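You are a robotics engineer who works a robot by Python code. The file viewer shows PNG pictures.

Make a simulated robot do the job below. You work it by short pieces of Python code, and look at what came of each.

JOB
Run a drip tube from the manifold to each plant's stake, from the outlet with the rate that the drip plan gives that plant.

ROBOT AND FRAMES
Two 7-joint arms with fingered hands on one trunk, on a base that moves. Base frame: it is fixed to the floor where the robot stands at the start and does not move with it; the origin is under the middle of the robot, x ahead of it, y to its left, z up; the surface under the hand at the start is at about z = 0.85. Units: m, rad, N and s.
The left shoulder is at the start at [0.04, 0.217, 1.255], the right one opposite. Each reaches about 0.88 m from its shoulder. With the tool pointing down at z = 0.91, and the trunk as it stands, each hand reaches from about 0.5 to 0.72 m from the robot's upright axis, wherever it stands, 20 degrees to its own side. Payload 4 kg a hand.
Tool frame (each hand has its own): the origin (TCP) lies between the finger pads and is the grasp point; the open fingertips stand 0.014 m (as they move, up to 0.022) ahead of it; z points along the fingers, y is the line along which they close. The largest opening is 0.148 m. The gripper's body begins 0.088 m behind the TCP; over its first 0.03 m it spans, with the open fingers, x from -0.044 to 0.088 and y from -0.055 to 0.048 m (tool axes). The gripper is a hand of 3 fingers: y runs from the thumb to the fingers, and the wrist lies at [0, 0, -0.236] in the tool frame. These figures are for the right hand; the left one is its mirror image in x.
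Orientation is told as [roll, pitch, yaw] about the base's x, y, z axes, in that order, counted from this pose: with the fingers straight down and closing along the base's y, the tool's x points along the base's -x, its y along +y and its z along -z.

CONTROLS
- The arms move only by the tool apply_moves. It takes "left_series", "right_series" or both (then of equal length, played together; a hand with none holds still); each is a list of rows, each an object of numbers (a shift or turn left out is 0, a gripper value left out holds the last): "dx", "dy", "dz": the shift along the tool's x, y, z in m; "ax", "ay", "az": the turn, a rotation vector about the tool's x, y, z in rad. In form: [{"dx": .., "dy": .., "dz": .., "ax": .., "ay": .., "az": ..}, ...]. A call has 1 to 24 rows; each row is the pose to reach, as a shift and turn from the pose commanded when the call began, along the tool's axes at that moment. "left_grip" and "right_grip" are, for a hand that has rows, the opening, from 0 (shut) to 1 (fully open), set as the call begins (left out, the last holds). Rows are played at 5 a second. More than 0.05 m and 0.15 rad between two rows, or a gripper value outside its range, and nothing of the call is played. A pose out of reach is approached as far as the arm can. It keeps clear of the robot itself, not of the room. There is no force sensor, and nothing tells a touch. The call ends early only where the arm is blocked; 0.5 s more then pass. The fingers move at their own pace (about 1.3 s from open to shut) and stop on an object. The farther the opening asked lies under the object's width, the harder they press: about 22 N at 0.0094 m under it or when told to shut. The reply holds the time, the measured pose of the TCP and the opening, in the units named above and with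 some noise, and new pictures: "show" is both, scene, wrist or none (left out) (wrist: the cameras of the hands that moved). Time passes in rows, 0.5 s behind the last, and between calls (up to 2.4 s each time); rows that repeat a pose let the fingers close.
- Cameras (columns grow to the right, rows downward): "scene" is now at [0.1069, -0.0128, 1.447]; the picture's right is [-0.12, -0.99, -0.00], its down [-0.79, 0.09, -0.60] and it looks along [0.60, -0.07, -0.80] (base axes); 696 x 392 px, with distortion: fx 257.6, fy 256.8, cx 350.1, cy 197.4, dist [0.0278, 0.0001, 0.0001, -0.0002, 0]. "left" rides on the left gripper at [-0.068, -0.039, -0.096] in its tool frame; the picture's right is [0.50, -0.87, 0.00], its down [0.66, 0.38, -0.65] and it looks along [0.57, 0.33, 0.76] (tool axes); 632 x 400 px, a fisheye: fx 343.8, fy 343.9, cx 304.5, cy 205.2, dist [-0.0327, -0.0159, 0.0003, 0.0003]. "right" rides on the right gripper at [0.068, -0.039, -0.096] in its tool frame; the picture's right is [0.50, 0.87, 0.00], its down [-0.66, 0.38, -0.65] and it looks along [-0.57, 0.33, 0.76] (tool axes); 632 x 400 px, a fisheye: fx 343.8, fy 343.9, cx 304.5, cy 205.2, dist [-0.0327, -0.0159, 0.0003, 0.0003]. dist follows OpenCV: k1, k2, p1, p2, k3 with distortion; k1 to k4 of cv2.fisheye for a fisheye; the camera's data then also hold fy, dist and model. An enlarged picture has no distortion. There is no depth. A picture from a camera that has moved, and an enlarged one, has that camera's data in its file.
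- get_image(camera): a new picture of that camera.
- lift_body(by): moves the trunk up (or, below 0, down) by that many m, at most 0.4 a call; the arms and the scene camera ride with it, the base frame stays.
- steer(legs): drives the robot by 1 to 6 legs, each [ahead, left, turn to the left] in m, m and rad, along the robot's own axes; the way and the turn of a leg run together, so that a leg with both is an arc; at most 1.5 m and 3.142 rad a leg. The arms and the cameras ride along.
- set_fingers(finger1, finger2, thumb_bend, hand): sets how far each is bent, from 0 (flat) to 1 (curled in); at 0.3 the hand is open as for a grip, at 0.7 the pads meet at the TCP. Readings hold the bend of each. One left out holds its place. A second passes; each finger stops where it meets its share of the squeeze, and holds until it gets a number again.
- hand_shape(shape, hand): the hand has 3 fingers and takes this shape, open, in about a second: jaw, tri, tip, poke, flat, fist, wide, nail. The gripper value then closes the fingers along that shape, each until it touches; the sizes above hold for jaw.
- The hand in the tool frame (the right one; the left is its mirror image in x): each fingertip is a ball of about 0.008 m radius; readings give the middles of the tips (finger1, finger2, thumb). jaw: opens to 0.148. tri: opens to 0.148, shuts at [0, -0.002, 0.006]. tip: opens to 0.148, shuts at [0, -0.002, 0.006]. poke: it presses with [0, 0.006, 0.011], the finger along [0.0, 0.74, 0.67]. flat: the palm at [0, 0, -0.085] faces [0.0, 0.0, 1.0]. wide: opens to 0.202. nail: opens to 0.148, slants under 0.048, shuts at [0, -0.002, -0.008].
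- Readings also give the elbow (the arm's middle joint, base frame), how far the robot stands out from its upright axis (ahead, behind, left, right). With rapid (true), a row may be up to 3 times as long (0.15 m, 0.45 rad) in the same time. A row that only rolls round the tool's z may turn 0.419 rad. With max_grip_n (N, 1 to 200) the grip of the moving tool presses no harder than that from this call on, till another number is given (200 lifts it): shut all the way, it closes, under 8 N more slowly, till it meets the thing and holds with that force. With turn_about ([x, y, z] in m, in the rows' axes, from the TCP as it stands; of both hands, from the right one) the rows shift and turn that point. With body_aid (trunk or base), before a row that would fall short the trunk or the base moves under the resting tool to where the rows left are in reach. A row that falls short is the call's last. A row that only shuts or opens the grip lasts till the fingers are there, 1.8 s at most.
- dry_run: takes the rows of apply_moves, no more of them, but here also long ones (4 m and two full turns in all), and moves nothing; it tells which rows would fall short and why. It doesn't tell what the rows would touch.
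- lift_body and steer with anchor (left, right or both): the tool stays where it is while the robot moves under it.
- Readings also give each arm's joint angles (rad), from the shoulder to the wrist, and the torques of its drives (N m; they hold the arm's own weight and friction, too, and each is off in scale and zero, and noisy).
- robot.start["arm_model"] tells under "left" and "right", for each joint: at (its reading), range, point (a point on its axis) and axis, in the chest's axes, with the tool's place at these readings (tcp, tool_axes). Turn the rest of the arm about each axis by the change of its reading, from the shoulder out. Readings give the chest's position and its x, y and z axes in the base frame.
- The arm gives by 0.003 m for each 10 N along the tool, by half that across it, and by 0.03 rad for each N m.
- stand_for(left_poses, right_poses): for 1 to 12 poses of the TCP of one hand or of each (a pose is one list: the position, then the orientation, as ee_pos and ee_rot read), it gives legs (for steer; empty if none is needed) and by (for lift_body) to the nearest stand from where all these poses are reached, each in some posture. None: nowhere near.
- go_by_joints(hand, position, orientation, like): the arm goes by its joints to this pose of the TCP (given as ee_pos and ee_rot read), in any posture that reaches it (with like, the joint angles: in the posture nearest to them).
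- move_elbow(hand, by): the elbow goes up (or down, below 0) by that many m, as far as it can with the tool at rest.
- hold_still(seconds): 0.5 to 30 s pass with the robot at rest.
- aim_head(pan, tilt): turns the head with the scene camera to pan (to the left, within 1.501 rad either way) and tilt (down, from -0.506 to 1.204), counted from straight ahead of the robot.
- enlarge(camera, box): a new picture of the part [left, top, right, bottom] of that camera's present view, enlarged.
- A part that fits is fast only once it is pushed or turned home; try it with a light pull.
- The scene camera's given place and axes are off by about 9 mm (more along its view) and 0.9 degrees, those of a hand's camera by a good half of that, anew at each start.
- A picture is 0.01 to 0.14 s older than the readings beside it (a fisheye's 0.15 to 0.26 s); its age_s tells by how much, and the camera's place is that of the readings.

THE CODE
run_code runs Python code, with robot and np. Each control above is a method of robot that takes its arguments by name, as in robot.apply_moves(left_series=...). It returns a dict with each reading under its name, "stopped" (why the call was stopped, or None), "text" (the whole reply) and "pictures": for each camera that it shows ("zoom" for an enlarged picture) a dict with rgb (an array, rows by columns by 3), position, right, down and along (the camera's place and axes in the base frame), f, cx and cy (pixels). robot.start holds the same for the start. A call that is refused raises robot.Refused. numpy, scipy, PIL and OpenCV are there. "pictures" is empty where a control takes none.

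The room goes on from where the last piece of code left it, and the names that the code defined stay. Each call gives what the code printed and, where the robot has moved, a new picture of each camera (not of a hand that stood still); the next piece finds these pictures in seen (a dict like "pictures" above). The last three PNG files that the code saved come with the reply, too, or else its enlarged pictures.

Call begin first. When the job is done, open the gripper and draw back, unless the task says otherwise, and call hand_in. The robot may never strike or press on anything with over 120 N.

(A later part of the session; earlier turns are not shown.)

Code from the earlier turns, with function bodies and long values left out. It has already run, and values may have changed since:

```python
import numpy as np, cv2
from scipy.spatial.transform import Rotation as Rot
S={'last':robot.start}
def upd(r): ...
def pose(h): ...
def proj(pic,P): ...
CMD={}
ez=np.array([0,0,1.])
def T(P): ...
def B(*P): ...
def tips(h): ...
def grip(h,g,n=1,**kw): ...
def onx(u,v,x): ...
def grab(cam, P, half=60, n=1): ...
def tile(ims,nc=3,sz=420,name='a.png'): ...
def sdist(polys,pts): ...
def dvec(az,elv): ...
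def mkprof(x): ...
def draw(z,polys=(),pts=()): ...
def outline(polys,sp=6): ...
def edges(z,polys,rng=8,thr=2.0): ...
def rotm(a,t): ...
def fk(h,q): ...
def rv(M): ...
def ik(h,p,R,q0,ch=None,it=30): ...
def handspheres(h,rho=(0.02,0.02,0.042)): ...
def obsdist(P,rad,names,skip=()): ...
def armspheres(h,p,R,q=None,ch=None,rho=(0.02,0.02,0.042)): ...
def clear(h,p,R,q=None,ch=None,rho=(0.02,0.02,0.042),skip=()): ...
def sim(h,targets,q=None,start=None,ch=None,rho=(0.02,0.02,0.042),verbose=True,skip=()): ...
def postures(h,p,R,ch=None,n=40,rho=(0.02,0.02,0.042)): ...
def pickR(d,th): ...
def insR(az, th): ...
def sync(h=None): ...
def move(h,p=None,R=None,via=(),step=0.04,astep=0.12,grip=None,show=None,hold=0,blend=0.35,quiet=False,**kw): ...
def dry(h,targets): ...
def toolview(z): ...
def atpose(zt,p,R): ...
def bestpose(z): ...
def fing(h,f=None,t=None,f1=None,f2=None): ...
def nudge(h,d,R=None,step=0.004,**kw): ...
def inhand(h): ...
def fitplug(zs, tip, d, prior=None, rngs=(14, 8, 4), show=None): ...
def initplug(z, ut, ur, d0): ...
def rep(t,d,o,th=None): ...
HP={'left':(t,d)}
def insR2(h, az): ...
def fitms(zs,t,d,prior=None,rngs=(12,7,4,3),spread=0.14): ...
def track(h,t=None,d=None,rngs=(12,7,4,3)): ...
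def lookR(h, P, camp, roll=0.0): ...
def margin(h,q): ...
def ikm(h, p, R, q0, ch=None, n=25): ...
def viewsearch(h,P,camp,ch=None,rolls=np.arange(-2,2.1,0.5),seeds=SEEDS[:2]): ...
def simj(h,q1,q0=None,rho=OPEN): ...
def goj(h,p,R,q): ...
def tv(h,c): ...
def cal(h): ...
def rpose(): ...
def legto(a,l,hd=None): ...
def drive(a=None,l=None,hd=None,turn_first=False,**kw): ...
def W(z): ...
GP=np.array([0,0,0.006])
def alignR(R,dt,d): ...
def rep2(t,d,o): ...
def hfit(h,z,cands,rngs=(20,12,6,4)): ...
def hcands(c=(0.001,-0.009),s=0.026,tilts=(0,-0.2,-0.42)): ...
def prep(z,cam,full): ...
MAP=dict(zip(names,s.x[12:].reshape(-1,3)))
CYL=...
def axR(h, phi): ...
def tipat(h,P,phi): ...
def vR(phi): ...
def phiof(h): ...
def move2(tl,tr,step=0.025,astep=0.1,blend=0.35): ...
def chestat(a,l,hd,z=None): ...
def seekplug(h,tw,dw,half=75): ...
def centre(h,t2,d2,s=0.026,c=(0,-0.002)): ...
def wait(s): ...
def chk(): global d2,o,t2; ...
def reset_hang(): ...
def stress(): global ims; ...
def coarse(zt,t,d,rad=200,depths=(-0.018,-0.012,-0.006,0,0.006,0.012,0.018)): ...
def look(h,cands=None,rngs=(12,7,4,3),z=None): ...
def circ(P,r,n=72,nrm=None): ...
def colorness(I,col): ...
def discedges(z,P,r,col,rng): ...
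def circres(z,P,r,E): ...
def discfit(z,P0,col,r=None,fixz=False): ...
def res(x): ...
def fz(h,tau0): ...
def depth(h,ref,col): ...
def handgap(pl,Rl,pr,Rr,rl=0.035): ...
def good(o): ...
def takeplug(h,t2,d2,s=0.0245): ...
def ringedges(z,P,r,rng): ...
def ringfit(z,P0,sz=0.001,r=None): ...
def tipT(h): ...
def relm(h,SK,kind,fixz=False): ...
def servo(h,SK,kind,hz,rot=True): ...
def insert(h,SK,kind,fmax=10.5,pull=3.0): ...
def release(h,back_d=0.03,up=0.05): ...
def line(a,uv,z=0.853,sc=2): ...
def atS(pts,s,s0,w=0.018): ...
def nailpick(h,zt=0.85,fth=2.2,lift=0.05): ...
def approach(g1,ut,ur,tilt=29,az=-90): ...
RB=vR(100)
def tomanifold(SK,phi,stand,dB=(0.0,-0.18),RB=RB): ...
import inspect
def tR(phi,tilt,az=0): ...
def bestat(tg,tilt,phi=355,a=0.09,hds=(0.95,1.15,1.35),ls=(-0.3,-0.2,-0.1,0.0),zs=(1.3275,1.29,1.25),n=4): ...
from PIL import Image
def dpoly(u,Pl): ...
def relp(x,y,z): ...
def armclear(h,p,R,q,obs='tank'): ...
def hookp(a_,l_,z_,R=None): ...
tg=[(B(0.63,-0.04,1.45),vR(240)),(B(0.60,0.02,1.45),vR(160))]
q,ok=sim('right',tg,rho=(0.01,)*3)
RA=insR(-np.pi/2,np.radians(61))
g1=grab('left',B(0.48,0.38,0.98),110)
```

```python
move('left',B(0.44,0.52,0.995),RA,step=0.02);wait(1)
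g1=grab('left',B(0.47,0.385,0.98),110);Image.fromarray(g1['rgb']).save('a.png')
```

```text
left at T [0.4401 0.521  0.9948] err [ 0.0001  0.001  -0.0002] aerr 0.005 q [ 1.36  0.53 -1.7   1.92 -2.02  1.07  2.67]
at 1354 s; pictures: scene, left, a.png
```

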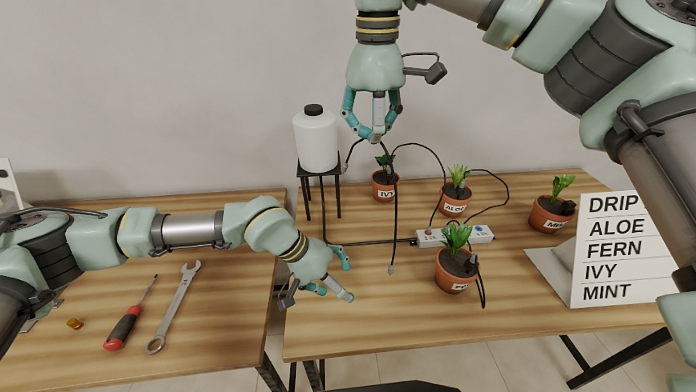

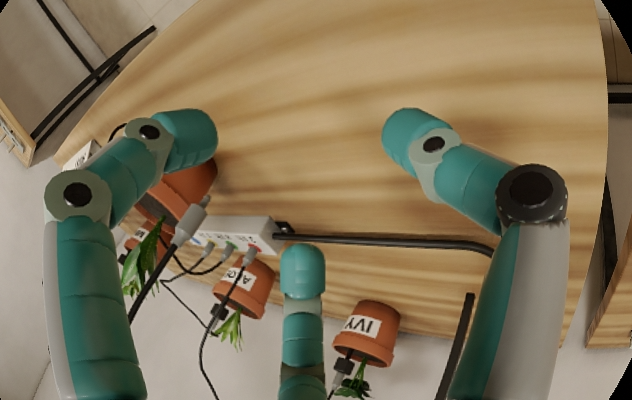

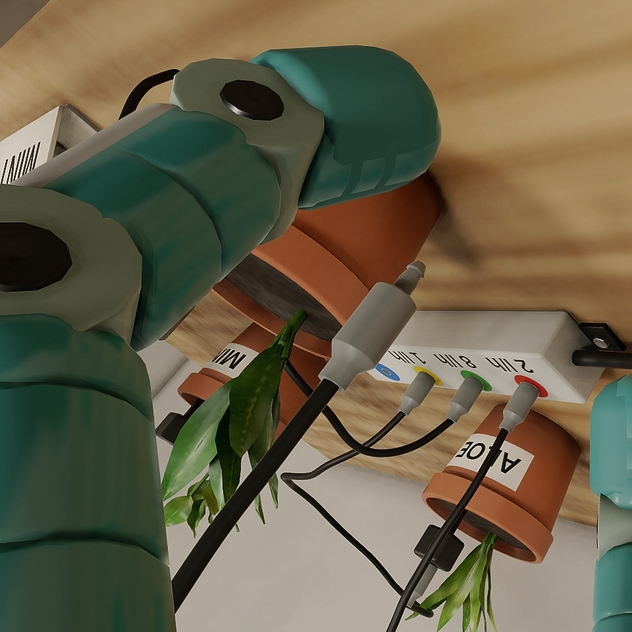

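```python
t2,d2=approach(g1,(420,262),(331,381),tilt=29)
ok=takeplug('left',t2,d2);print(ok)
```

```text
[0.4714 0.391  0.9597] [-0.0495  0.0932 -0.9944] [68] 0.06 62
dir in tool [-0.0495 -0.5636  0.8246] (0.061, 'wrist', 'tip')
[0.4726 0.3916 0.9893] q [ 1.35  0.15 -1.67  1.54 -1.98  1.09  2.65] err 0.0 [(0.106, 'fernleaf', 'tip'), (0.107, 'table', 'tip'), (0.116, 'fernpot', 'tip')]
left at T [0.4724 0.4272 0.987 ] err [-0.0002  0.0006 -0.0023] aerr 0.007 q [ 1.35  0.26 -1.68  1.63 -1.98  1.08  2.63]
tool [-0.0012  0.017   0.0412] [-0.0073 -0.4898  0.8718] world [0.471  0.3919 0.9599] [-0.0083  0.006  -0.9999] [167] 0.04 148
tip [-0.0007 -0.0114  0.0282] tilt x,y [ -0.4 -29.1] at tips s 0.0254 xy [-0.0005  0.001 ] [160] 0.04 146
tip [-0.001  -0.0106  0.0287] tilt x,y [ -1.9 -26.5] at tips s 0.0254 xy [-0.0002  0.0007] [148] 0.48 113
left tri 0.0138 [0.67, 0.67, 0.66] [[-0.0116, 0.0073, 0.0051], [0.0117, 0.0074, 0.0051], [0.001, -0.0133, 0.0048]]
tip [-0.0006 -0.0067  0.0294] tilt x,y [ -1.1 -17.9] at tips s 0.0246 xy [-0.0001  0.0008] [98] 0.38 78
True
at 1368 s; pictures: scene, left, a.png
```

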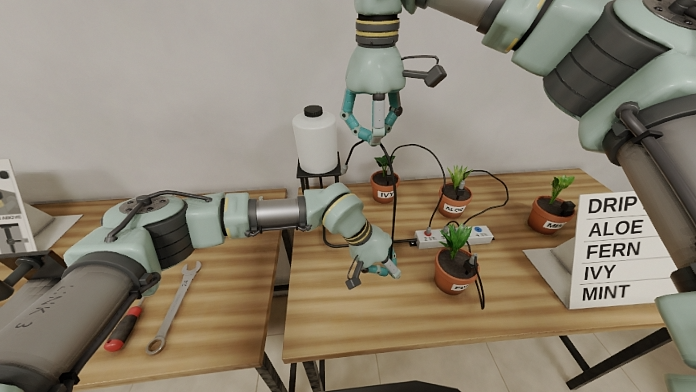

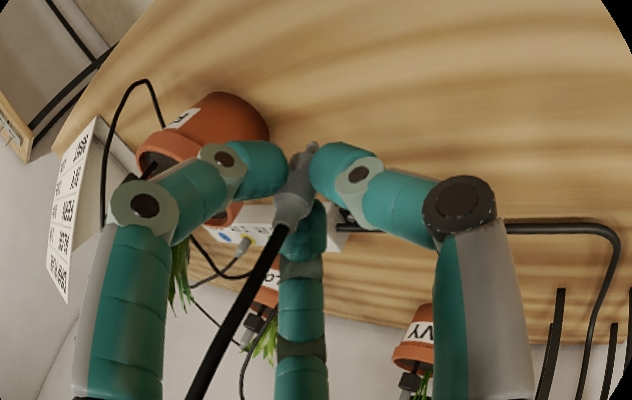

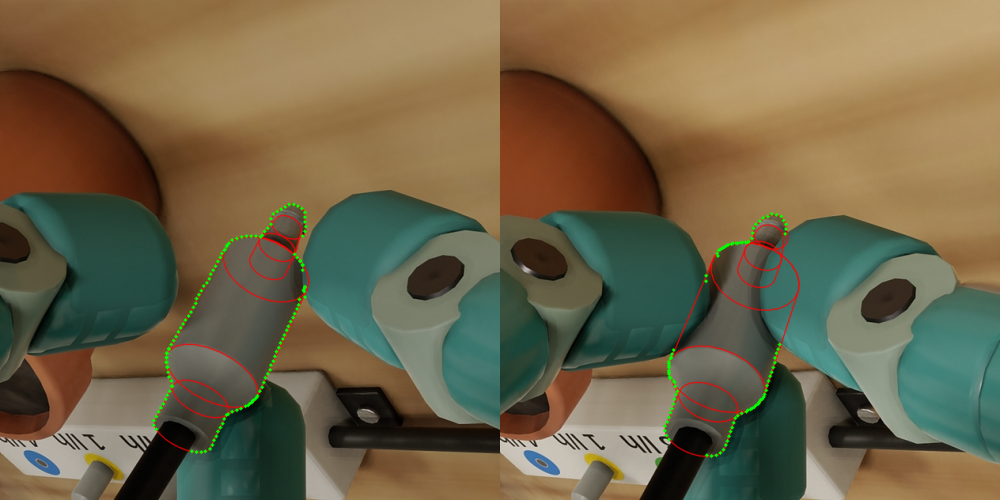

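```python
t2,d2=HP['left'];ims=[];SK=MAP['mint'];s_=T(SK);stand=(0.115,-0.19);PHI=242
a0,l0,_=rpose();off=B(stand[0]-a0,stand[1]-l0,0)
pA,RA_=CMD['left'];pB,RB_=CMD['right']
move2((pA+B(0,0.03,0.07),RA_),(pB+B(0,-0.07,0.0),RB_),step=0.012);ok=chk()
if ok:
    HP['left']=(t2,d2);move2(tipat('left',B(0.48,0.46,1.08),270),(B(0.51,0.27,1.28),RB_),step=0.012,astep=0.05);ok=chk()
if ok:
    HP['left']=(t2,d2)
    tl=tipat('left',B(s_[0]+0.01,s_[1],1.19)-off,PHI);tr=(B(s_[0]+0.025,s_[1]-0.18,1.38)-off,RB)
    qL,ok1=sim('left',[tl],rho=(0.013,)*3);qR,ok2=sim('right',[tr]);ch=chestat(*stand,0)
    ok3=sim('left',[tipat('left',SK-ez*0.012,PHI)],q=qL,start=(tl[0]+off,tl[1]),ch=ch,rho=(0.013,)*3,skip=('mintstake',))[1]
    ok4=sim('right',[(B(s_[0]+0.025,s_[1]-0.18,1.20),RB)],q=qR,start=(tr[0]+off,RB),ch=ch,rho=(0.02,)*3)[1]
    print(handgap(*tl,*tr,0.013),ok1,ok2,ok3,ok4)
tile(ims,2,400)
```

```text
left at T [0.4708 0.4266 1.0623] phi 270 q [ 1.47  0.27 -1.61  1.7  -1.93  1.19  2.65]
right at T [0.5401 0.3735 1.3008] phi 120 q [ 1.93  0.46 -1.49  1.37 -2.19  2.37  1.12]
left tri 0.0119 [0.67, 0.67, 0.67] [[-0.0116, 0.0073, 0.0051], [0.0109, 0.007, 0.0067], [0.001, -0.0133, 0.0048]]
tip [-0.0002 -0.0063  0.0297] tilt x,y [  0.1 -16.8] at tips s 0.0247 xy [-0.0002  0.0009] [98] 0.26 80
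left at T [0.4795 0.4627 1.1109] phi 270 q [ 1.66  0.24 -1.66  1.67 -1.85  1.42  2.57]
right at T [0.5093 0.2713 1.2803] phi 120 q [ 1.93  0.73 -1.52  1.57 -2.17  2.35  1.05]
left tri 0.0118 [0.67, 0.67, 0.67] [[-0.0116, 0.0073, 0.0051], [0.0109, 0.007, 0.0067], [0.001, -0.0133, 0.0048]]
tip [-0.0002 -0.0062  0.03  ] tilt x,y [ -0.2 -17.3] at tips s 0.0251 xy [-0.0001  0.0012] [103] 0.46 84
[0.55   0.5226 1.2205] q [ 1.86  0.21 -1.71  1.15 -1.57  1.79  1.45] err 0.0 [(0.155, 'tank', 'palm'), (0.211, 'fernleaf', 'tip'), (0.265, 'table', 'tip')]
[0.5635 0.3401 1.38  ] q [ 2.11  0.37 -1.65  0.99 -2.21  2.52  1.06] err 0.0 [(0.226, 'fernleaf', 'tip'), (0.253, 'tank', 'j2'), (0.27, 'fernstake', 'tip')]
[ 0.6512 -0.1943  1.0045] q [ 1.49  0.22 -1.77  1.21 -1.7   1.42  1.59] err 0.0 [(-0.012, 'mintleaf', 'j3'), (0.036, 'signC', 'j2'), (0.037, 'signB', 'j2')]
[ 0.6748 -0.3768  1.2   ] q [ 1.69  0.53 -1.44  1.39 -2.3   2.24  1.46] err 0.0 [(0.105, 'signC', 'tip'), (0.173, 'signB', 'tip'), (0.184, 'mintleaf', 'tip')]
(0.141, 'root', 'tip') True True True True
at 1374 s; pictures: scene, right, left, a.png
```

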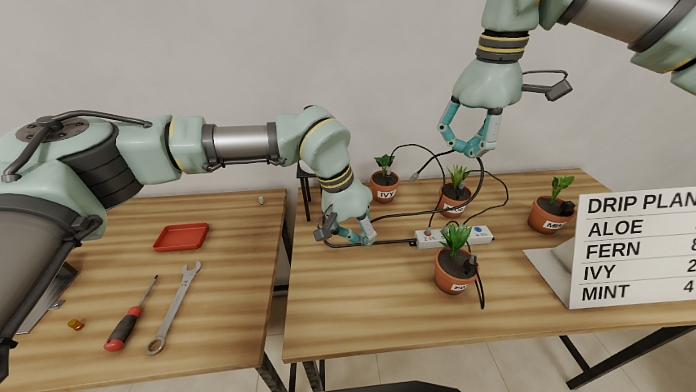

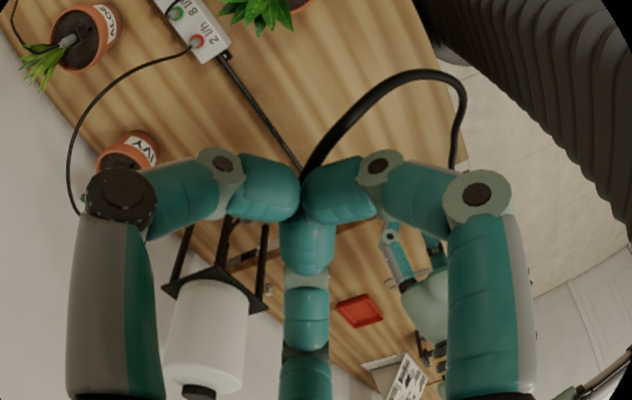

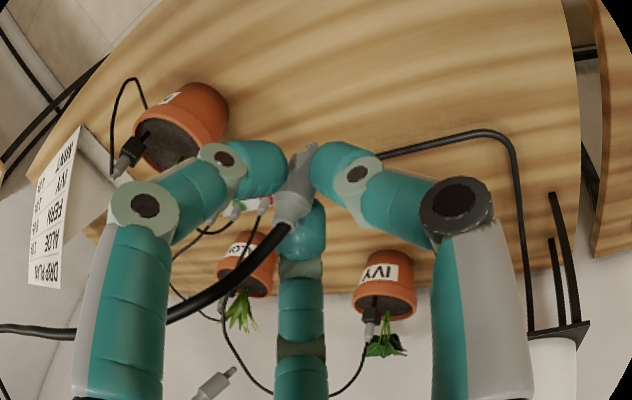

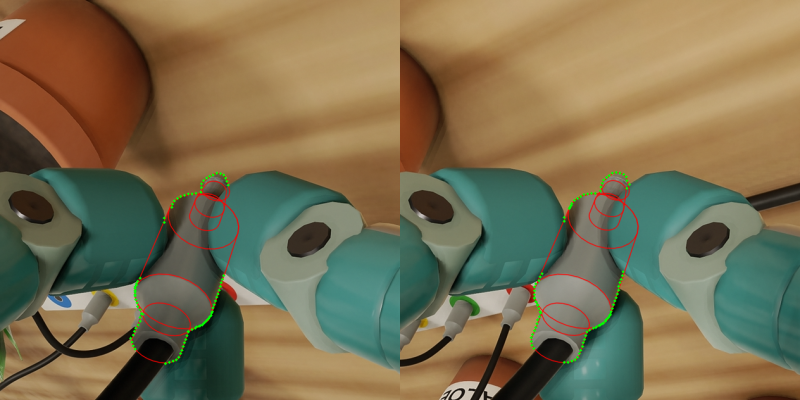

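```python
ims=[];move2(tl,tr,step=0.015,astep=0.06);ok=chk() and S['ok']
if ok:
    HP['left']=(t2,d2);drive(0.06,0.05,0.0,turn_first=True);ok=chk()
if ok:
    drive(stand[0],stand[1],0.0,turn_first=True);ok=chk();upd(robot.aim_head(pan=0.0,tilt=0.7))
print(T(CMD['left'][0]),T(CMD['right'][0]));tile(ims,3,400)
```

```text
left at T [0.5509 0.5207 1.2217] phi 242 q [ 1.86  0.22 -1.7   1.18 -1.58  1.79  1.47]
right at T [0.5649 0.3404 1.3803] phi 100 q [ 2.12  0.38 -1.65  1.01 -2.19  2.52  1.07]
left tri 0.0114 [0.67, 0.67, 0.67] [[-0.0108, 0.0073, 0.0059], [0.0109, 0.007, 0.0067], [0.0, -0.0119, 0.005]]
tip [ 0.0001 -0.0063  0.0299] tilt x,y [  0.1 -17.4] at tips s 0.0251 xy [0.0001 0.0012] [100] 0.42 80
robot at [ 0.055  0.039 -0.011] [0.634, 0.276, 0.341, 0.391]
left tri 0.0119 [0.67, 0.67, 0.67] [[-0.0104, 0.0081, 0.0061], [0.0123, 0.007, 0.0059], [0.0, -0.0119, 0.005]]
tip [-0.0001 -0.0063  0.0298] tilt x,y [ -0.5 -17.9] at tips s 0.025 xy [0.0001 0.0014] [103] 0.48 88
robot at [ 0.118 -0.186 -0.003] [0.636, 0.276, 0.335, 0.397]
left tri 0.012 [0.67, 0.67, 0.67] [[-0.011, 0.0069, 0.0054], [0.0103, 0.0071, 0.0061], [0.0, -0.0119, 0.005]]
tip [-0.0001 -0.0062  0.0301] tilt x,y [ -1.  -17.6] at tips s 0.0253 xy [0.0003 0.0014] [103] 0.41 85
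[ 0.6664 -0.1952  1.2213] [ 0.682  -0.3768  1.3797]
at 1387 s; pictures: scene, right, left, a.png
```

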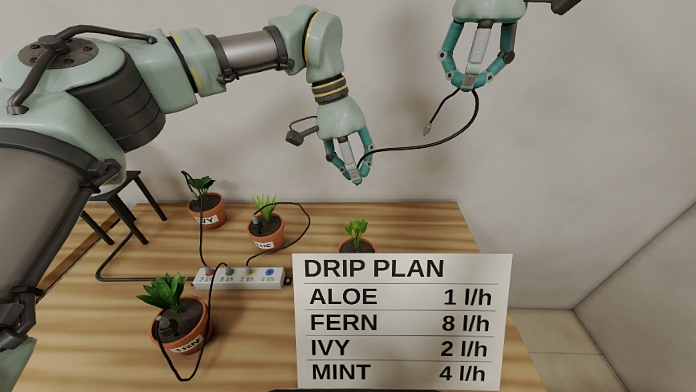

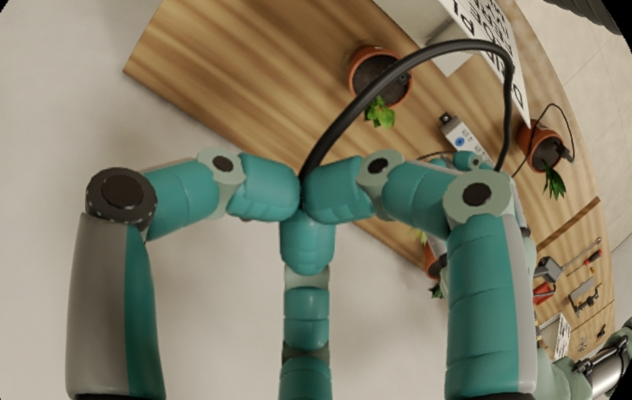

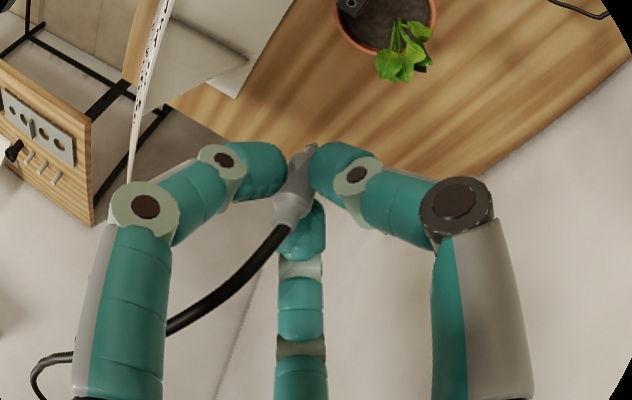

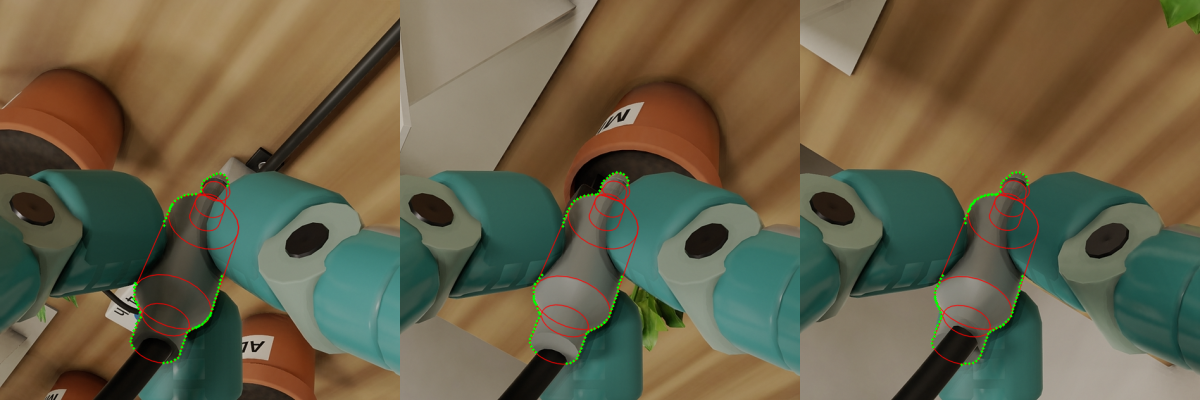

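```python
HP['left']=(t2,d2);ims=[]
for hz in (0.12,0.07,0.035):
    move2(tipat('left',SK+ez*hz,PHI),(B(0.70,-0.365,1.18+hz),RB),step=0.015)
    ok=chk()
    if not (ok and S['ok']):break
    HP['left']=(t2,d2)
wait(0.5);P,tw,dw=relm('left',SK,'ring');ims.append(S['im'])
tile(ims,4,350)
```

```text
left at T [ 0.6518 -0.19    1.1358] phi 242 q [ 1.71  0.28 -1.7   1.36 -1.64  1.6   1.63]
right at T [ 0.6998 -0.3616  1.3   ] phi 100 q [ 1.94  0.4  -1.56  1.13 -2.22  2.37  1.27]
left tri 0.0119 [0.67, 0.67, 0.67] [[-0.0108, 0.008, 0.0046], [0.0103, 0.0071, 0.0061], [0.0, -0.0119, 0.005]]
tip [-0.0002 -0.0063  0.0299] tilt x,y [ -0.8 -17.7] at tips s 0.0251 xy [0.0002 0.0014] [103] 0.46 87
left at T [ 0.6509 -0.1925  1.0863] phi 242 q [ 1.63  0.28 -1.71  1.36 -1.68  1.52  1.65]
right at T [ 0.6975 -0.3639  1.2501] phi 100 q [ 1.83  0.46 -1.51  1.25 -2.24  2.28  1.39]
left tri 0.0134 [0.68, 0.67, 0.66] [[-0.0109, 0.0074, 0.0058], [0.0103, 0.0071, 0.0061], [-0.0002, -0.0129, 0.0045]]
tip [-0.0003 -0.0069  0.0295] tilt x,y [ -0.6 -17.6] at tips s 0.0247 xy [0.     0.0005] [103] 0.22 87
left at T [ 0.6505 -0.195   1.0502] phi 242 q [ 1.57  0.27 -1.73  1.34 -1.7   1.47  1.66]
right at T [ 0.7004 -0.3643  1.2164] phi 100 q [ 1.76  0.47 -1.49  1.29 -2.25  2.23  1.44]
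left tri 0.0134 [0.67, 0.68, 0.66] [[-0.0109, 0.0074, 0.0058], [0.0111, 0.0068, 0.0052], [-0.0002, -0.0129, 0.0045]]
tip [ 0.0003 -0.0067  0.0295] tilt x,y [  0.6 -17.4] at tips s 0.0246 xy [0.0001 0.0007] [104] 0.42 90
tip [ 0.0003 -0.0067  0.0295] tilt x,y [  0.5 -17.4] at tips s 0.0246 xy [0.0001 0.0006] [104] 0.12 91
  hole [ 0.6506 -0.1971  0.9867] tip-hole mm [-0.8  0.7 35.1] lean deg [ 1.  -0.6] edges 48 0.26 plug ok True
at 1394 s; pictures: scene, right, left, a.png
```

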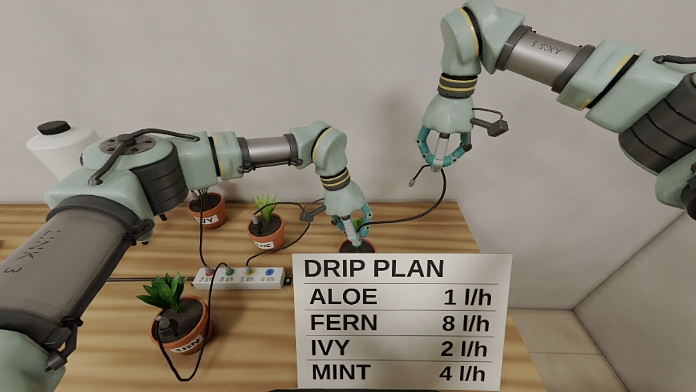

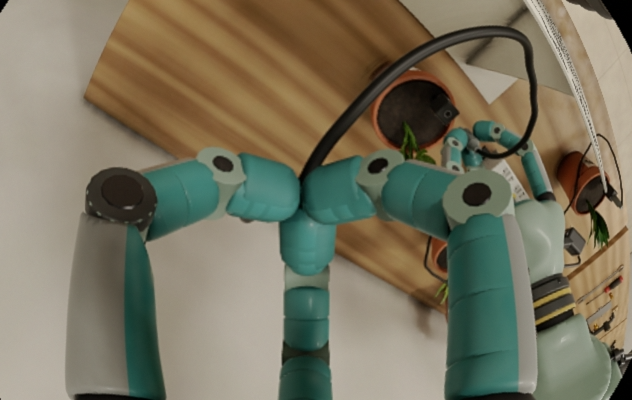

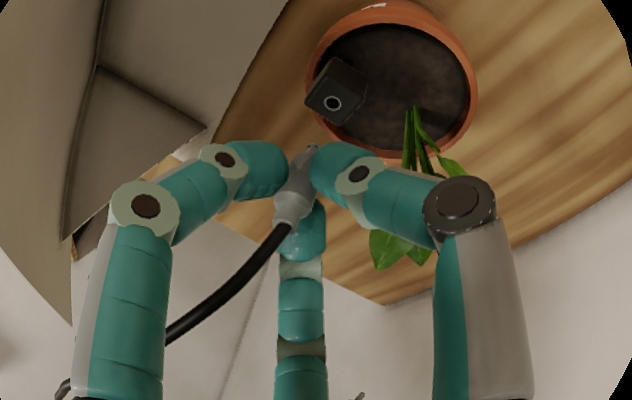

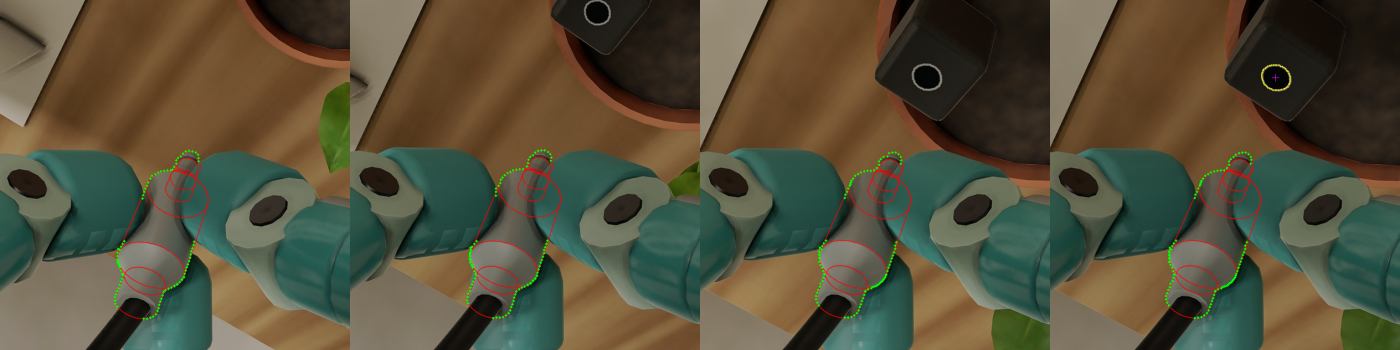

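```python
move('right',B(0.70,-0.36,1.19),RB,step=0.01)
SK=P.copy();SK[2]=0.9865
SK=servo('left',SK,'ring',0.012);wait(0.5);SK=servo('left',SK,'ring',0.007,False);wait(0.5);SK=servo('left',SK,'ring',0.002,False);wait(0.5)
P,tw,dw=relm('left',SK,'ring');tile([S['im']],1,600)
```

```text
right at T [ 0.6994 -0.3582  1.1903] err [-0.0006  0.0018  0.0003] aerr 0.006 q [ 1.7   0.48 -1.47  1.33 -2.26  2.18  1.5 ]
tip [ 0.0009 -0.0068  0.03  ] tilt x,y [  1.5 -16. ] at tips s 0.0249 xy [0.0002 0.0001] [103] 0.41 88
  hole [ 0.6505 -0.1968  0.9869] tip-hole mm [-0.2  0.1 34.4] lean deg [ 1.2 -2.4] edges 48 0.23 plug ok True
tip [ 0.0006 -0.0065  0.0299] tilt x,y [  0.4 -16.1] at tips s 0.0249 xy [0.0004 0.0004] [104] 0.22 91
  hole [ 0.6498 -0.1958  0.9868] tip-hole mm [ 0.4 -1.1 12.2] lean deg [-1.   0.7] edges 48 0.3 plug ok True
tip [ 0.0005 -0.0067  0.03  ] tilt x,y [ -0.2 -16.6] at tips s 0.0251 xy [0.0006 0.0005] [101] 0.45 83
  hole [ 0.65   -0.1962  0.9866] tip-hole mm [-0.3  0.5  7.1] lean deg [-1.2  1.4] edges 41 0.33 plug ok True
tip [ 0.0006 -0.0064  0.0299] tilt x,y [  0.3 -16. ] at tips s 0.0249 xy [0.0004 0.0004] [102] 0.38 87
  hole [ 0.6503 -0.1962  0.9866] tip-hole mm [-0.3 -0.3  2.2] lean deg [-1.1  0.6] edges 25 0.33 plug ok True
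at 1400 s; pictures: scene, right, left, a.png
```

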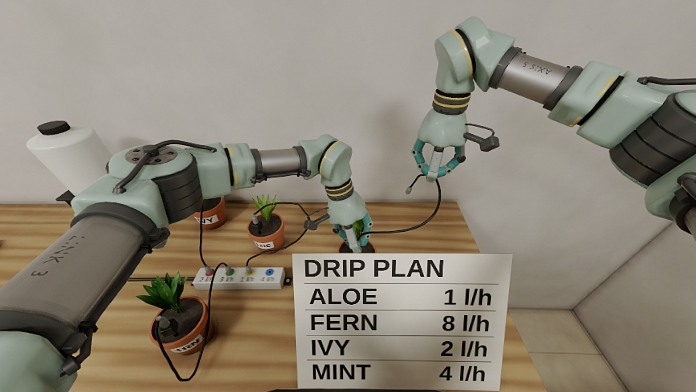

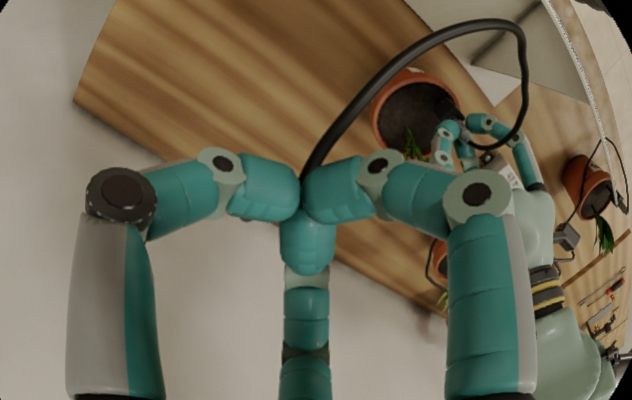

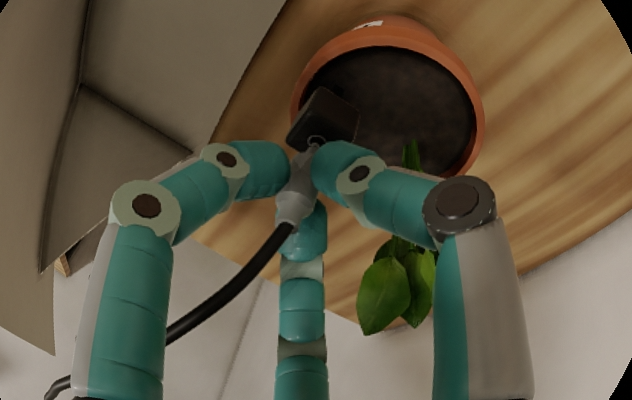

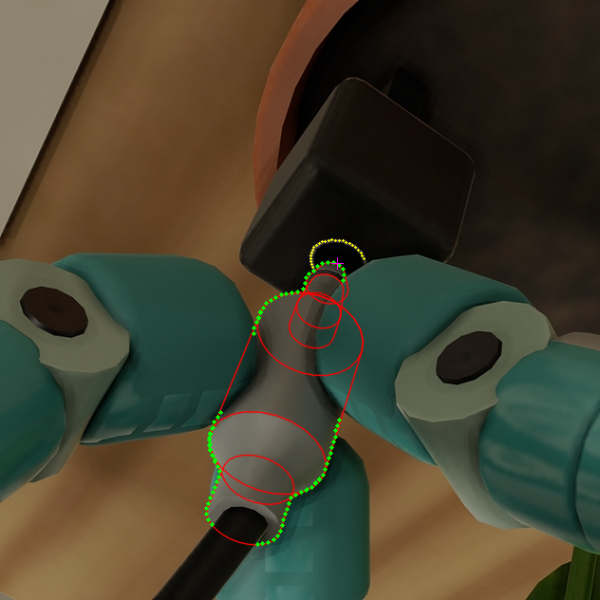

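```python
ok=insert('left',SK,'ring');print(ok)
```

```text
tip [ 0.0006 -0.0064  0.0299] tilt x,y [  0.3 -16. ] at tips s 0.0249 xy [0.0004 0.0004] [102] 0.37 86
  hole [ 0.6503 -0.1962  0.9866] tip-hole mm [-0.3 -0.3  2.2] lean deg [-1.1  0.6] edges 25 0.34 plug ok True
tip [ 0.0005 -0.0064  0.0298] tilt x,y [  0.2 -15.9] at tips s 0.0248 xy [0.0004 0.0004] [102] 0.44 86
  hole [ 0.6497 -0.1957  0.9866] tip-hole mm [ 0.3 -0.7  0.3] lean deg [-1.2  0.5] edges 25 0.36 plug ok True
cmd depth -0.2 slip 0.1 est -0.6 F [-0.2  0.1  0.9]
tip [ 0.0005 -0.0062  0.0297] tilt x,y [  0.7 -15.1] at tips s 0.0245 xy [0.0002 0.0002] [104] 0.45 87
  hole [ 0.6501 -0.195   0.9866] tip-hole mm [-0.4 -1.2 -1.5] lean deg [-1.1 -0.4] edges 19 0.3 plug ok True
cmd depth 1.8 slip 0.3 est 0.9 F [0.2 0.4 1.6]
tip [ 0.0009 -0.0066  0.0294] tilt x,y [  1.4 -16.3] at tips s 0.0244 xy [0.0003 0.0002] [98] 0.17 78
  hole [ 0.6503 -0.1942  0.9866] tip-hole mm [ 0.3 -1.1 -3.4] lean deg [0.  0.4] edges 19 0.33 plug ok True
cmd depth 3.8 slip 0.5 est 2.6 F [0.1 0.1 1.9]
cmd depth 5.8 slip 0.8 est 3.8 F [-0.  -0.5  2.9]
cmd depth 7.8 slip 0.7 est 5.5 F [-0.3 -0.1  4.2]
cmd depth 9.8 slip 1.2 est 6.3 F [-0.6  0.1  6. ]
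cmd depth 11.8 slip 1.6 est 7.3 F [-0.6  0.6  7.4]
cmd depth 13.8 slip 2.4 est 8.2 F [-0.3  0.4  7.9]
cmd depth 15.3 slip 2.9 est 9.7 F [-0.3  1.3  6.8]
cmd depth 16.8 slip 2.8 est 11.1 F [-0.7  0.2  7.5]
cmd depth 18.3 slip 2.8 est 11.9 F [-0.5  0.5  9.1]
 up 2 F [0.2 0.4 7.4]
 up 4 F [-0.7 -0.8  3.3]
 up 6 F [-0.4 -1.1  1.9]
 up 8 F [-0.5 -1.1 -2.5]
 up 10 F [ 0.2  0.1 -5.4]
rest F [-1.   0.  -1.6]
True
at 1409 s; pictures: scene, left, a.png
```

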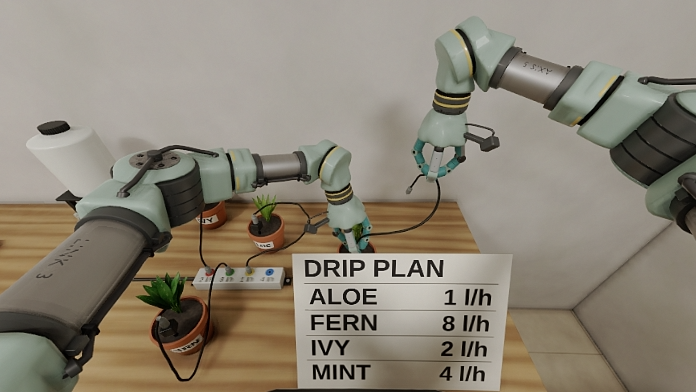

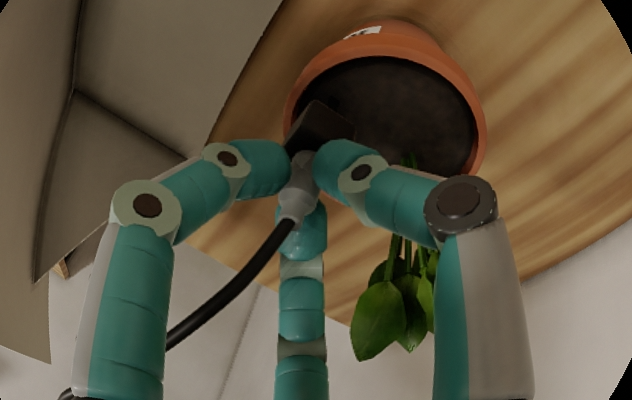

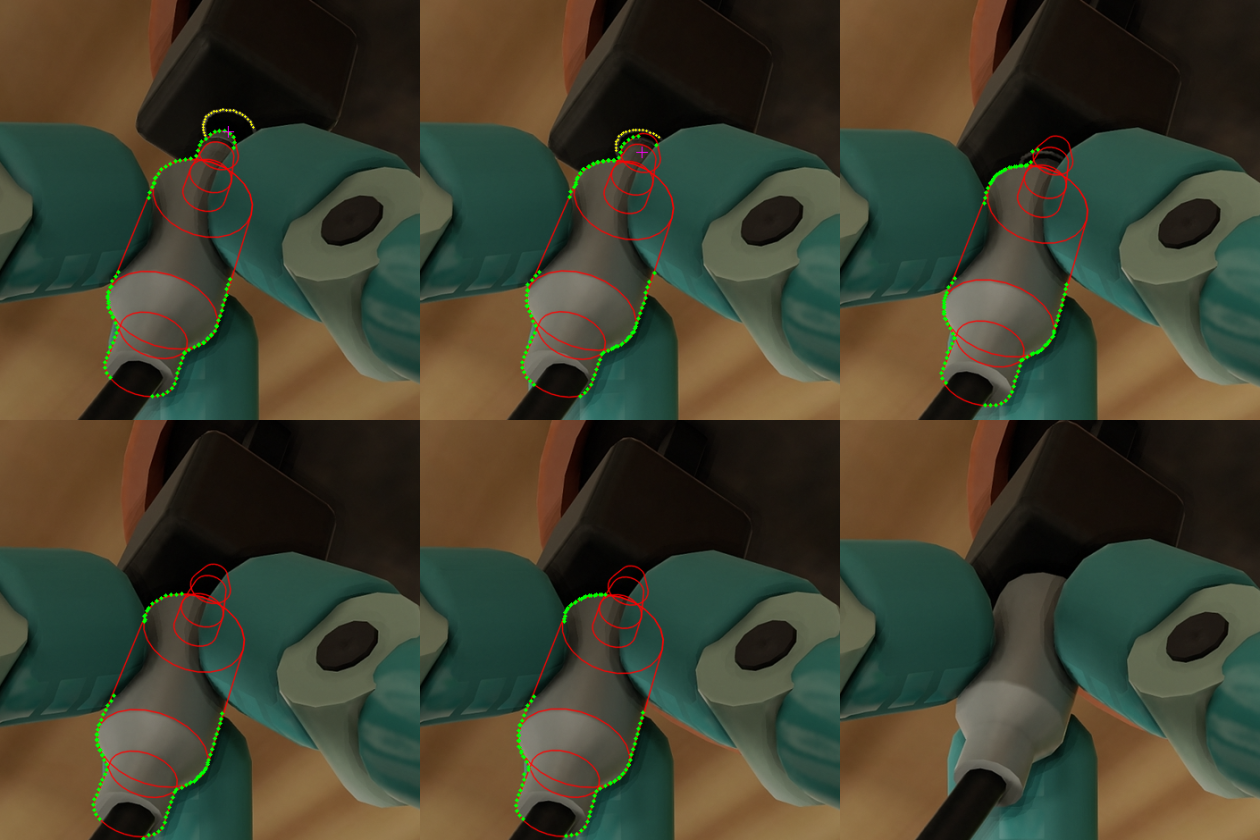

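```python
h='left';tau0=S['tau0'];t0=HP[h][0].copy();cd=0.0183-0.0075
for st in (0.003,0.002,0.0015,0.001,0.001,0.001):
    nudge(h,-ez*st,step=0.003,quiet=True);cd+=st;F=fz(h,tau0)
    t,d,o=hfit(h,inhand(h),[HP[h]],(10,6,4,3))
    if good(o):HP[h]=(t,d)
    print('cmd %.1f tipz %.1f F'%(cd*1e3,HP[h][0][2]*1e3),np.round(F,1),np.round(pose(h)[0][2],4))
    if F[2]>10.5:break
nudge(h,ez*0.006,step=0.003,quiet=True);print(fz(h,tau0))
grip('left',0.16,n=5);nudge('left',ez*0.008,step=0.004,quiet=True)
z=release('left',back_d=0.02,up=0.06);tile([z['rgb']],1,600);CYL['mintstake']=(0.65,-0.197,0.016,1.025);print(T(CMD['left'][0]))
```

```text
cmd 13.8 tipz 27.1 F [-1.3  0.6  4.3] 1.0055
cmd 15.8 tipz 29.5 F [-1.8  0.7  7.2] 1.0043
cmd 17.3 tipz 29.4 F [-1.7  1.   8.5] 1.0033
cmd 18.3 tipz 29.0 F [-1.7  1.2  9.1] 1.0032
cmd 19.3 tipz 28.9 F [-1.6  2.6 11.3] 1.0042
[-0.0376  0.8863  2.8924]
[ 0.6645 -0.1698  1.1007]
at 1420 s; pictures: scene, left, a.png
```

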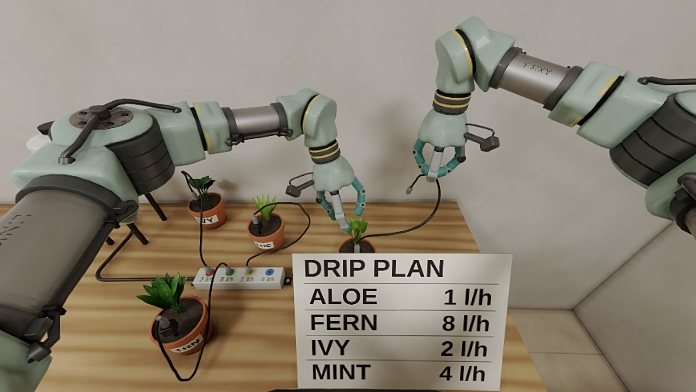

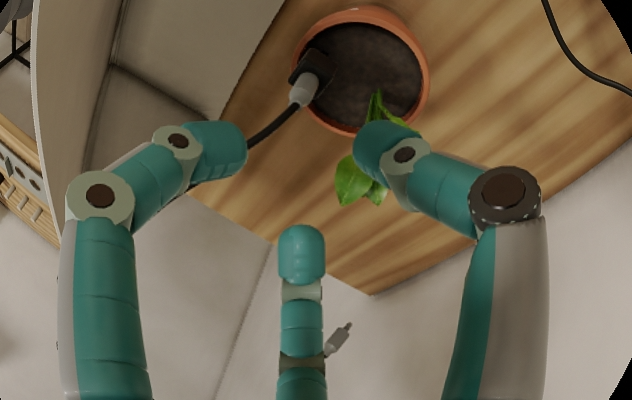

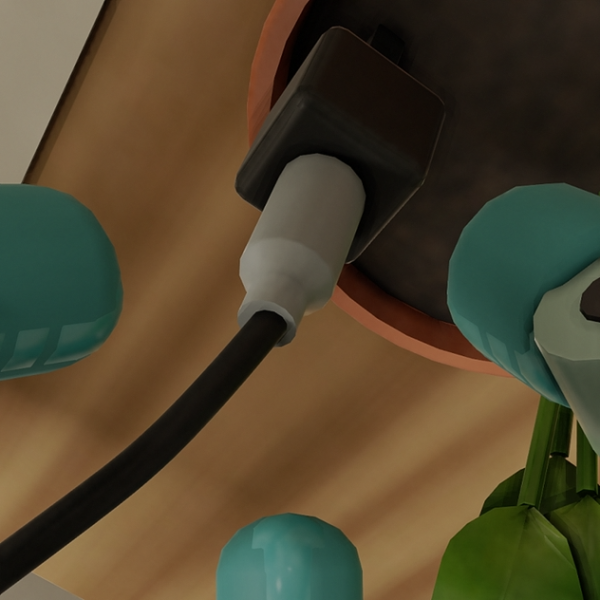

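```python
RA=insR(-np.pi/2,np.radians(68));pl,Rl=CMD['left']
tl=[(B(0.665,-0.13,1.18),Rl),(B(0.64,0.08,1.20),RA)];tr=[(B(0.69,-0.29,1.26),vR(120)),(B(0.665,-0.19,1.285),vR(180))]
q,ok=sim('left',tl,rho=(0.035,)*3);q,ok2=sim('right',tr,rho=(0.01,)*3)
if ok and ok2:
    move('left',*tl[1],via=tl[:1],step=0.025,grip=0.45);move('right',*tr[-1],via=tr[:-1],step=0.012,astep=0.08);wait(2)
    g1=grab('left',B(0.665,-0.10,1.15),110);Image.fromarray(g1['rgb']).save('a.png')
```

```text
[ 0.665 -0.13   1.18 ] q [ 1.81  0.34 -1.75  1.26 -1.6   1.76  1.42] err 0.0 [(0.057, 'signC', 'j2'), (0.062, 'mintleaf', 'tip'), (0.094, 'mintstake', 'tip')]
[0.64 0.08 1.2 ] q [ 1.86  0.91 -1.73  1.53 -1.61  1.72  1.64] err 0.0 [(0.073, 'signC', 'tip'), (0.126, 'mintleaf', 'tip'), (0.149, 'signB', 'tip')]
[ 0.69 -0.29  1.26] q [ 1.86  0.31 -1.53  1.19 -2.17  2.24  1.15] err 0.0 [(0.133, 'signC', 'j2'), (0.172, 'mintleaf', 'tip'), (0.198, 'signB', 'tip')]
[ 0.665 -0.19   1.285] q [ 1.95  0.1  -1.59  1.1  -2.01  2.18  0.26] err 0.0 [(0.161, 'signC', 'tip'), (0.201, 'mintleaf', 'tip'), (0.233, 'mintstake', 'tip')]
left at T [0.6399 0.0811 1.2039] err [-0.0001  0.0011  0.0039] aerr 0.003 q [ 1.86  0.93 -1.71  1.54 -1.62  1.73  1.65]
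right at T [ 0.6638 -0.189   1.2844] err [-0.0012  0.001  -0.0006] aerr 0.005 q [ 1.95  0.1  -1.58  1.13 -2.02  2.18  0.28]
at 1432 s; pictures: scene, right, left, a.png
```

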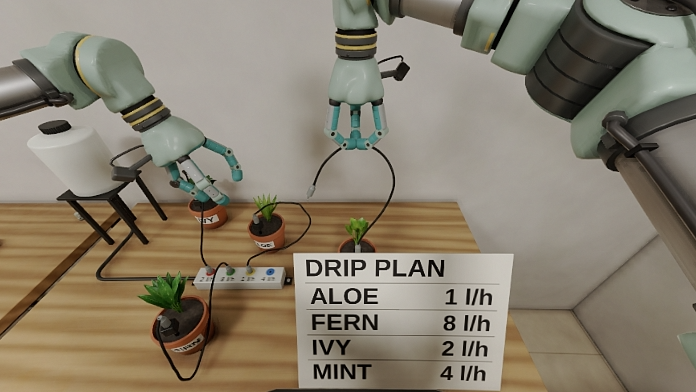

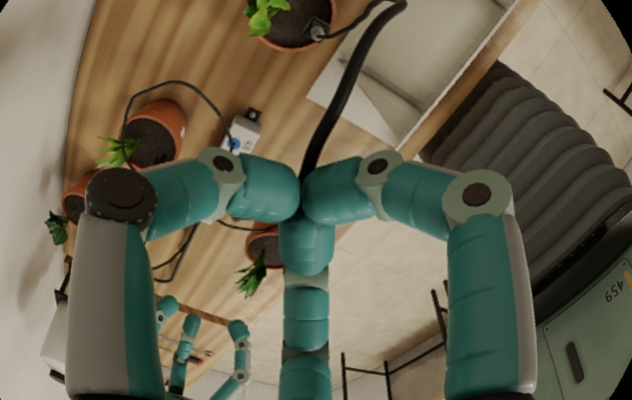

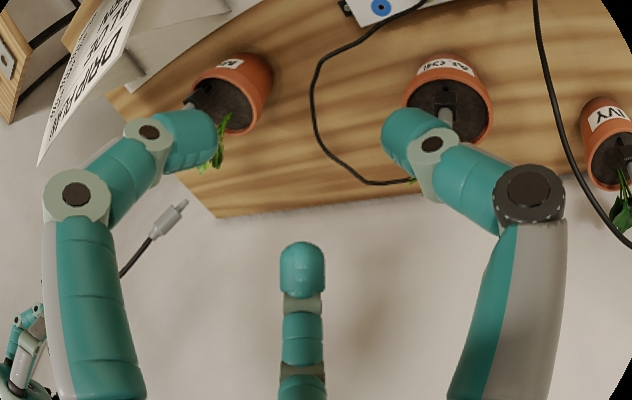

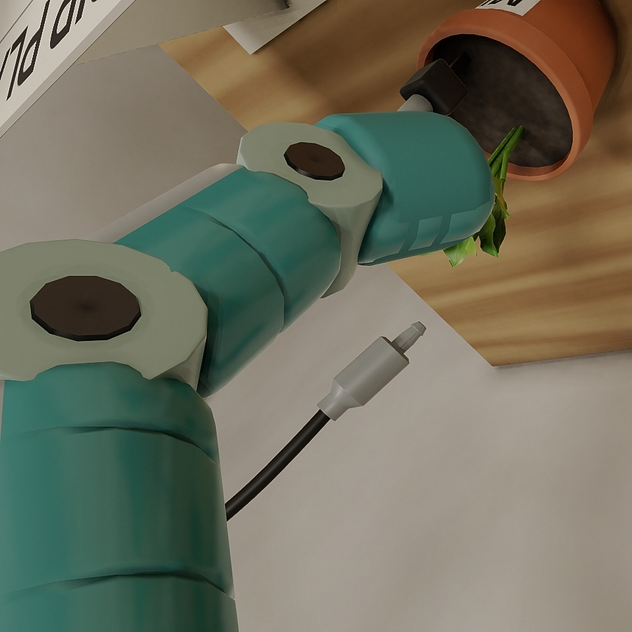

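```python
w1=W(g1);res=[]
for dl in (0,0.25,0.5):
    d0=B(0,dl,-1);d0/=np.linalg.norm(d0)
    tw,dw=initplug(w1,(422,324),(325,413),d0);tw,dw,o=fitms([w1],tw,dw);print(T(tw),T(dw),o['n'],o['med'],o['score']);res.append((o['score'],tw,dw))
_,tw,dw=max(res,key=lambda r:r[0])
g2=grab('scene',tw-dw*0.02,28);w2=W(g2);im=g2['rgb'].copy()
for P_ in (tw,tw-dw*0.047):
    u=proj(w2,P_);cv2.drawMarker(im,(int(u[0]),int(u[1])),(255,0,255),cv2.MARKER_CROSS,12)
Image.fromarray(im).save('a.png');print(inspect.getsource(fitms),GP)
```

```text
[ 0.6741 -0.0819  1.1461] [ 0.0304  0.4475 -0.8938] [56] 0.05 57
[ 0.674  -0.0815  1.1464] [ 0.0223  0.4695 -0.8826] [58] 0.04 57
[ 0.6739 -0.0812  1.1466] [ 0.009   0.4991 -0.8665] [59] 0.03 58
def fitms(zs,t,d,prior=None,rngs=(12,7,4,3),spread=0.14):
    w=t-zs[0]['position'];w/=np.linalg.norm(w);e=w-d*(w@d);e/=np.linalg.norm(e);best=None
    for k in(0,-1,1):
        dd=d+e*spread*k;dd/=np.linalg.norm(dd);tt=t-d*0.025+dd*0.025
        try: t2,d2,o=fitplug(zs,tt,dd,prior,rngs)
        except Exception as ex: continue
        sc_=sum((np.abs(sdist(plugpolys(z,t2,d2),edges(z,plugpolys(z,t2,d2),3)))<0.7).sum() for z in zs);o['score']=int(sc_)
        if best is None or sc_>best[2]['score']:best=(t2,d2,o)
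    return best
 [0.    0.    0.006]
at 1432 s; pictures: a.png
```

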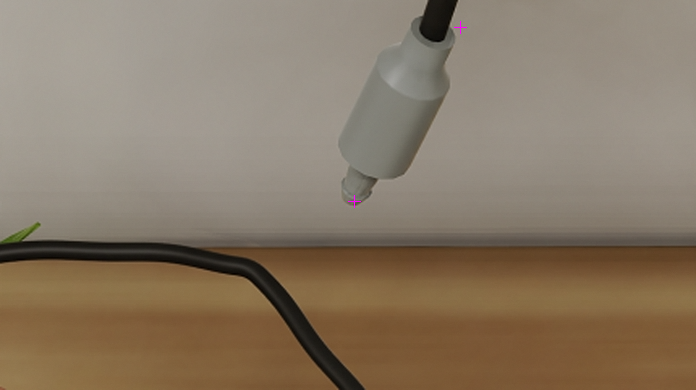

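```python
d0=B(0,0.38,-0.92);d0/=np.linalg.norm(d0)
tw2,dw2,o=fitplug([w1,w2],tw-dw*0.024+d0*0.024,d0,rngs=(20,12,7,4,3));print(T(tw2),T(dw2),o['n'],o['med'])
pR=CMD['right'][0]
def leanR(R,da,dl):
    # wrist leans toward -a by da and toward -l by dl (deg)
    return Rot.from_rotvec(B(1,0,0)*np.radians(dl)).as_matrix()@Rot.from_rotvec(-B(0,1,0)*np.radians(da)).as_matrix()@R
for tilt in (4,8):
    RA=insR(-np.pi/2,np.radians(90-tilt));pg=tw2-dw2*0.0245-RA@GP
    for da,dl in ((0,0),(0,12),(25,0),(25,12),(40,10)):
        Rr=leanR(vR(180),da,dl);print(tilt,da,dl,T(-Rr[:,2]),handgap(pg,RA,pR,Rr))
```

```text
[ 0.6737 -0.0806  1.1474] [ 0.0407  0.4368 -0.8986] [57, 102] 0.49
4 0 0 [0. 0. 1.] (0.016, 'wrist', 'palm')
4 0 12 [-0.     -0.2079  0.9781] (0.029, 'palm', 'j2')
4 25 0 [-0.4226 -0.      0.9063] (0.022, 'palm', 'j2')
4 25 12 [-0.4226 -0.1884  0.8865] (0.029, 'palm', 'j2')
4 40 10 [-0.6428 -0.133   0.7544] (0.028, 'palm', 'j2')
8 0 0 [0. 0. 1.] (0.026, 'palm', 'j2')
8 0 12 [-0.     -0.2079  0.9781] (0.037, 'palm', 'j2')
8 25 0 [-0.4226 -0.      0.9063] (0.03, 'palm', 'j2')
8 25 12 [-0.4226 -0.1884  0.8865] (0.036, 'palm', 'j2')
8 40 10 [-0.6428 -0.133   0.7544] (0.033, 'root', 'j2')
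at 1432 s; pictures: none, as the robot has not moved
```

```python
Rr=leanR(vR(180),22,5);q,ok=sim('right',[(pR,Rr)],rho=(0.01,)*3)
RA=insR(-np.pi/2,np.radians(84));q,ok2=sim('left',[(B(0.67,-0.01,1.185),RA)],rho=(0.04,)*3)
if ok and ok2:
    move('right',pR,Rr,astep=0.05);move('left',B(0.67,-0.005,1.185),RA,step=0.015,astep=0.06);wait(2)
    g1=grab('left',tw2-dw2*0.02,100);g2=grab('scene',tw2-dw2*0.02,28);Image.fromarray(g1['rgb']).save('a.png');Image.fromarray(g2['rgb']).save('b.png')
```

```text
[ 0.6646 -0.1897  1.2848] q [ 1.89  0.28 -1.45  1.62 -2.24  1.94  0.73] err 0.0 [(0.167, 'signC', 'tip'), (0.219, 'mintleaf', 'tip'), (0.244, 'mintstake', 'tip')]
[ 0.67  -0.01   1.185] q [ 1.89  0.57 -1.81  1.47 -1.78  1.76  1.88] err 0.0 [(0.087, 'signC', 'tip'), (0.156, 'aloeleaf', 'tip'), (0.156, 'signB', 'tip')]
right at T [ 0.6639 -0.1897  1.2832] err [-0.0007 -0.     -0.0016] aerr 0.004 q [ 1.89  0.27 -1.45  1.63 -2.24  1.94  0.75]
left at T [ 0.6713 -0.0059  1.1851] err [ 0.0013 -0.0009  0.0001] aerr 0.005 q [ 1.89  0.6  -1.8   1.49 -1.79  1.77  1.88]
at 1439 s; pictures: scene, right, left, a.png, b.png
```

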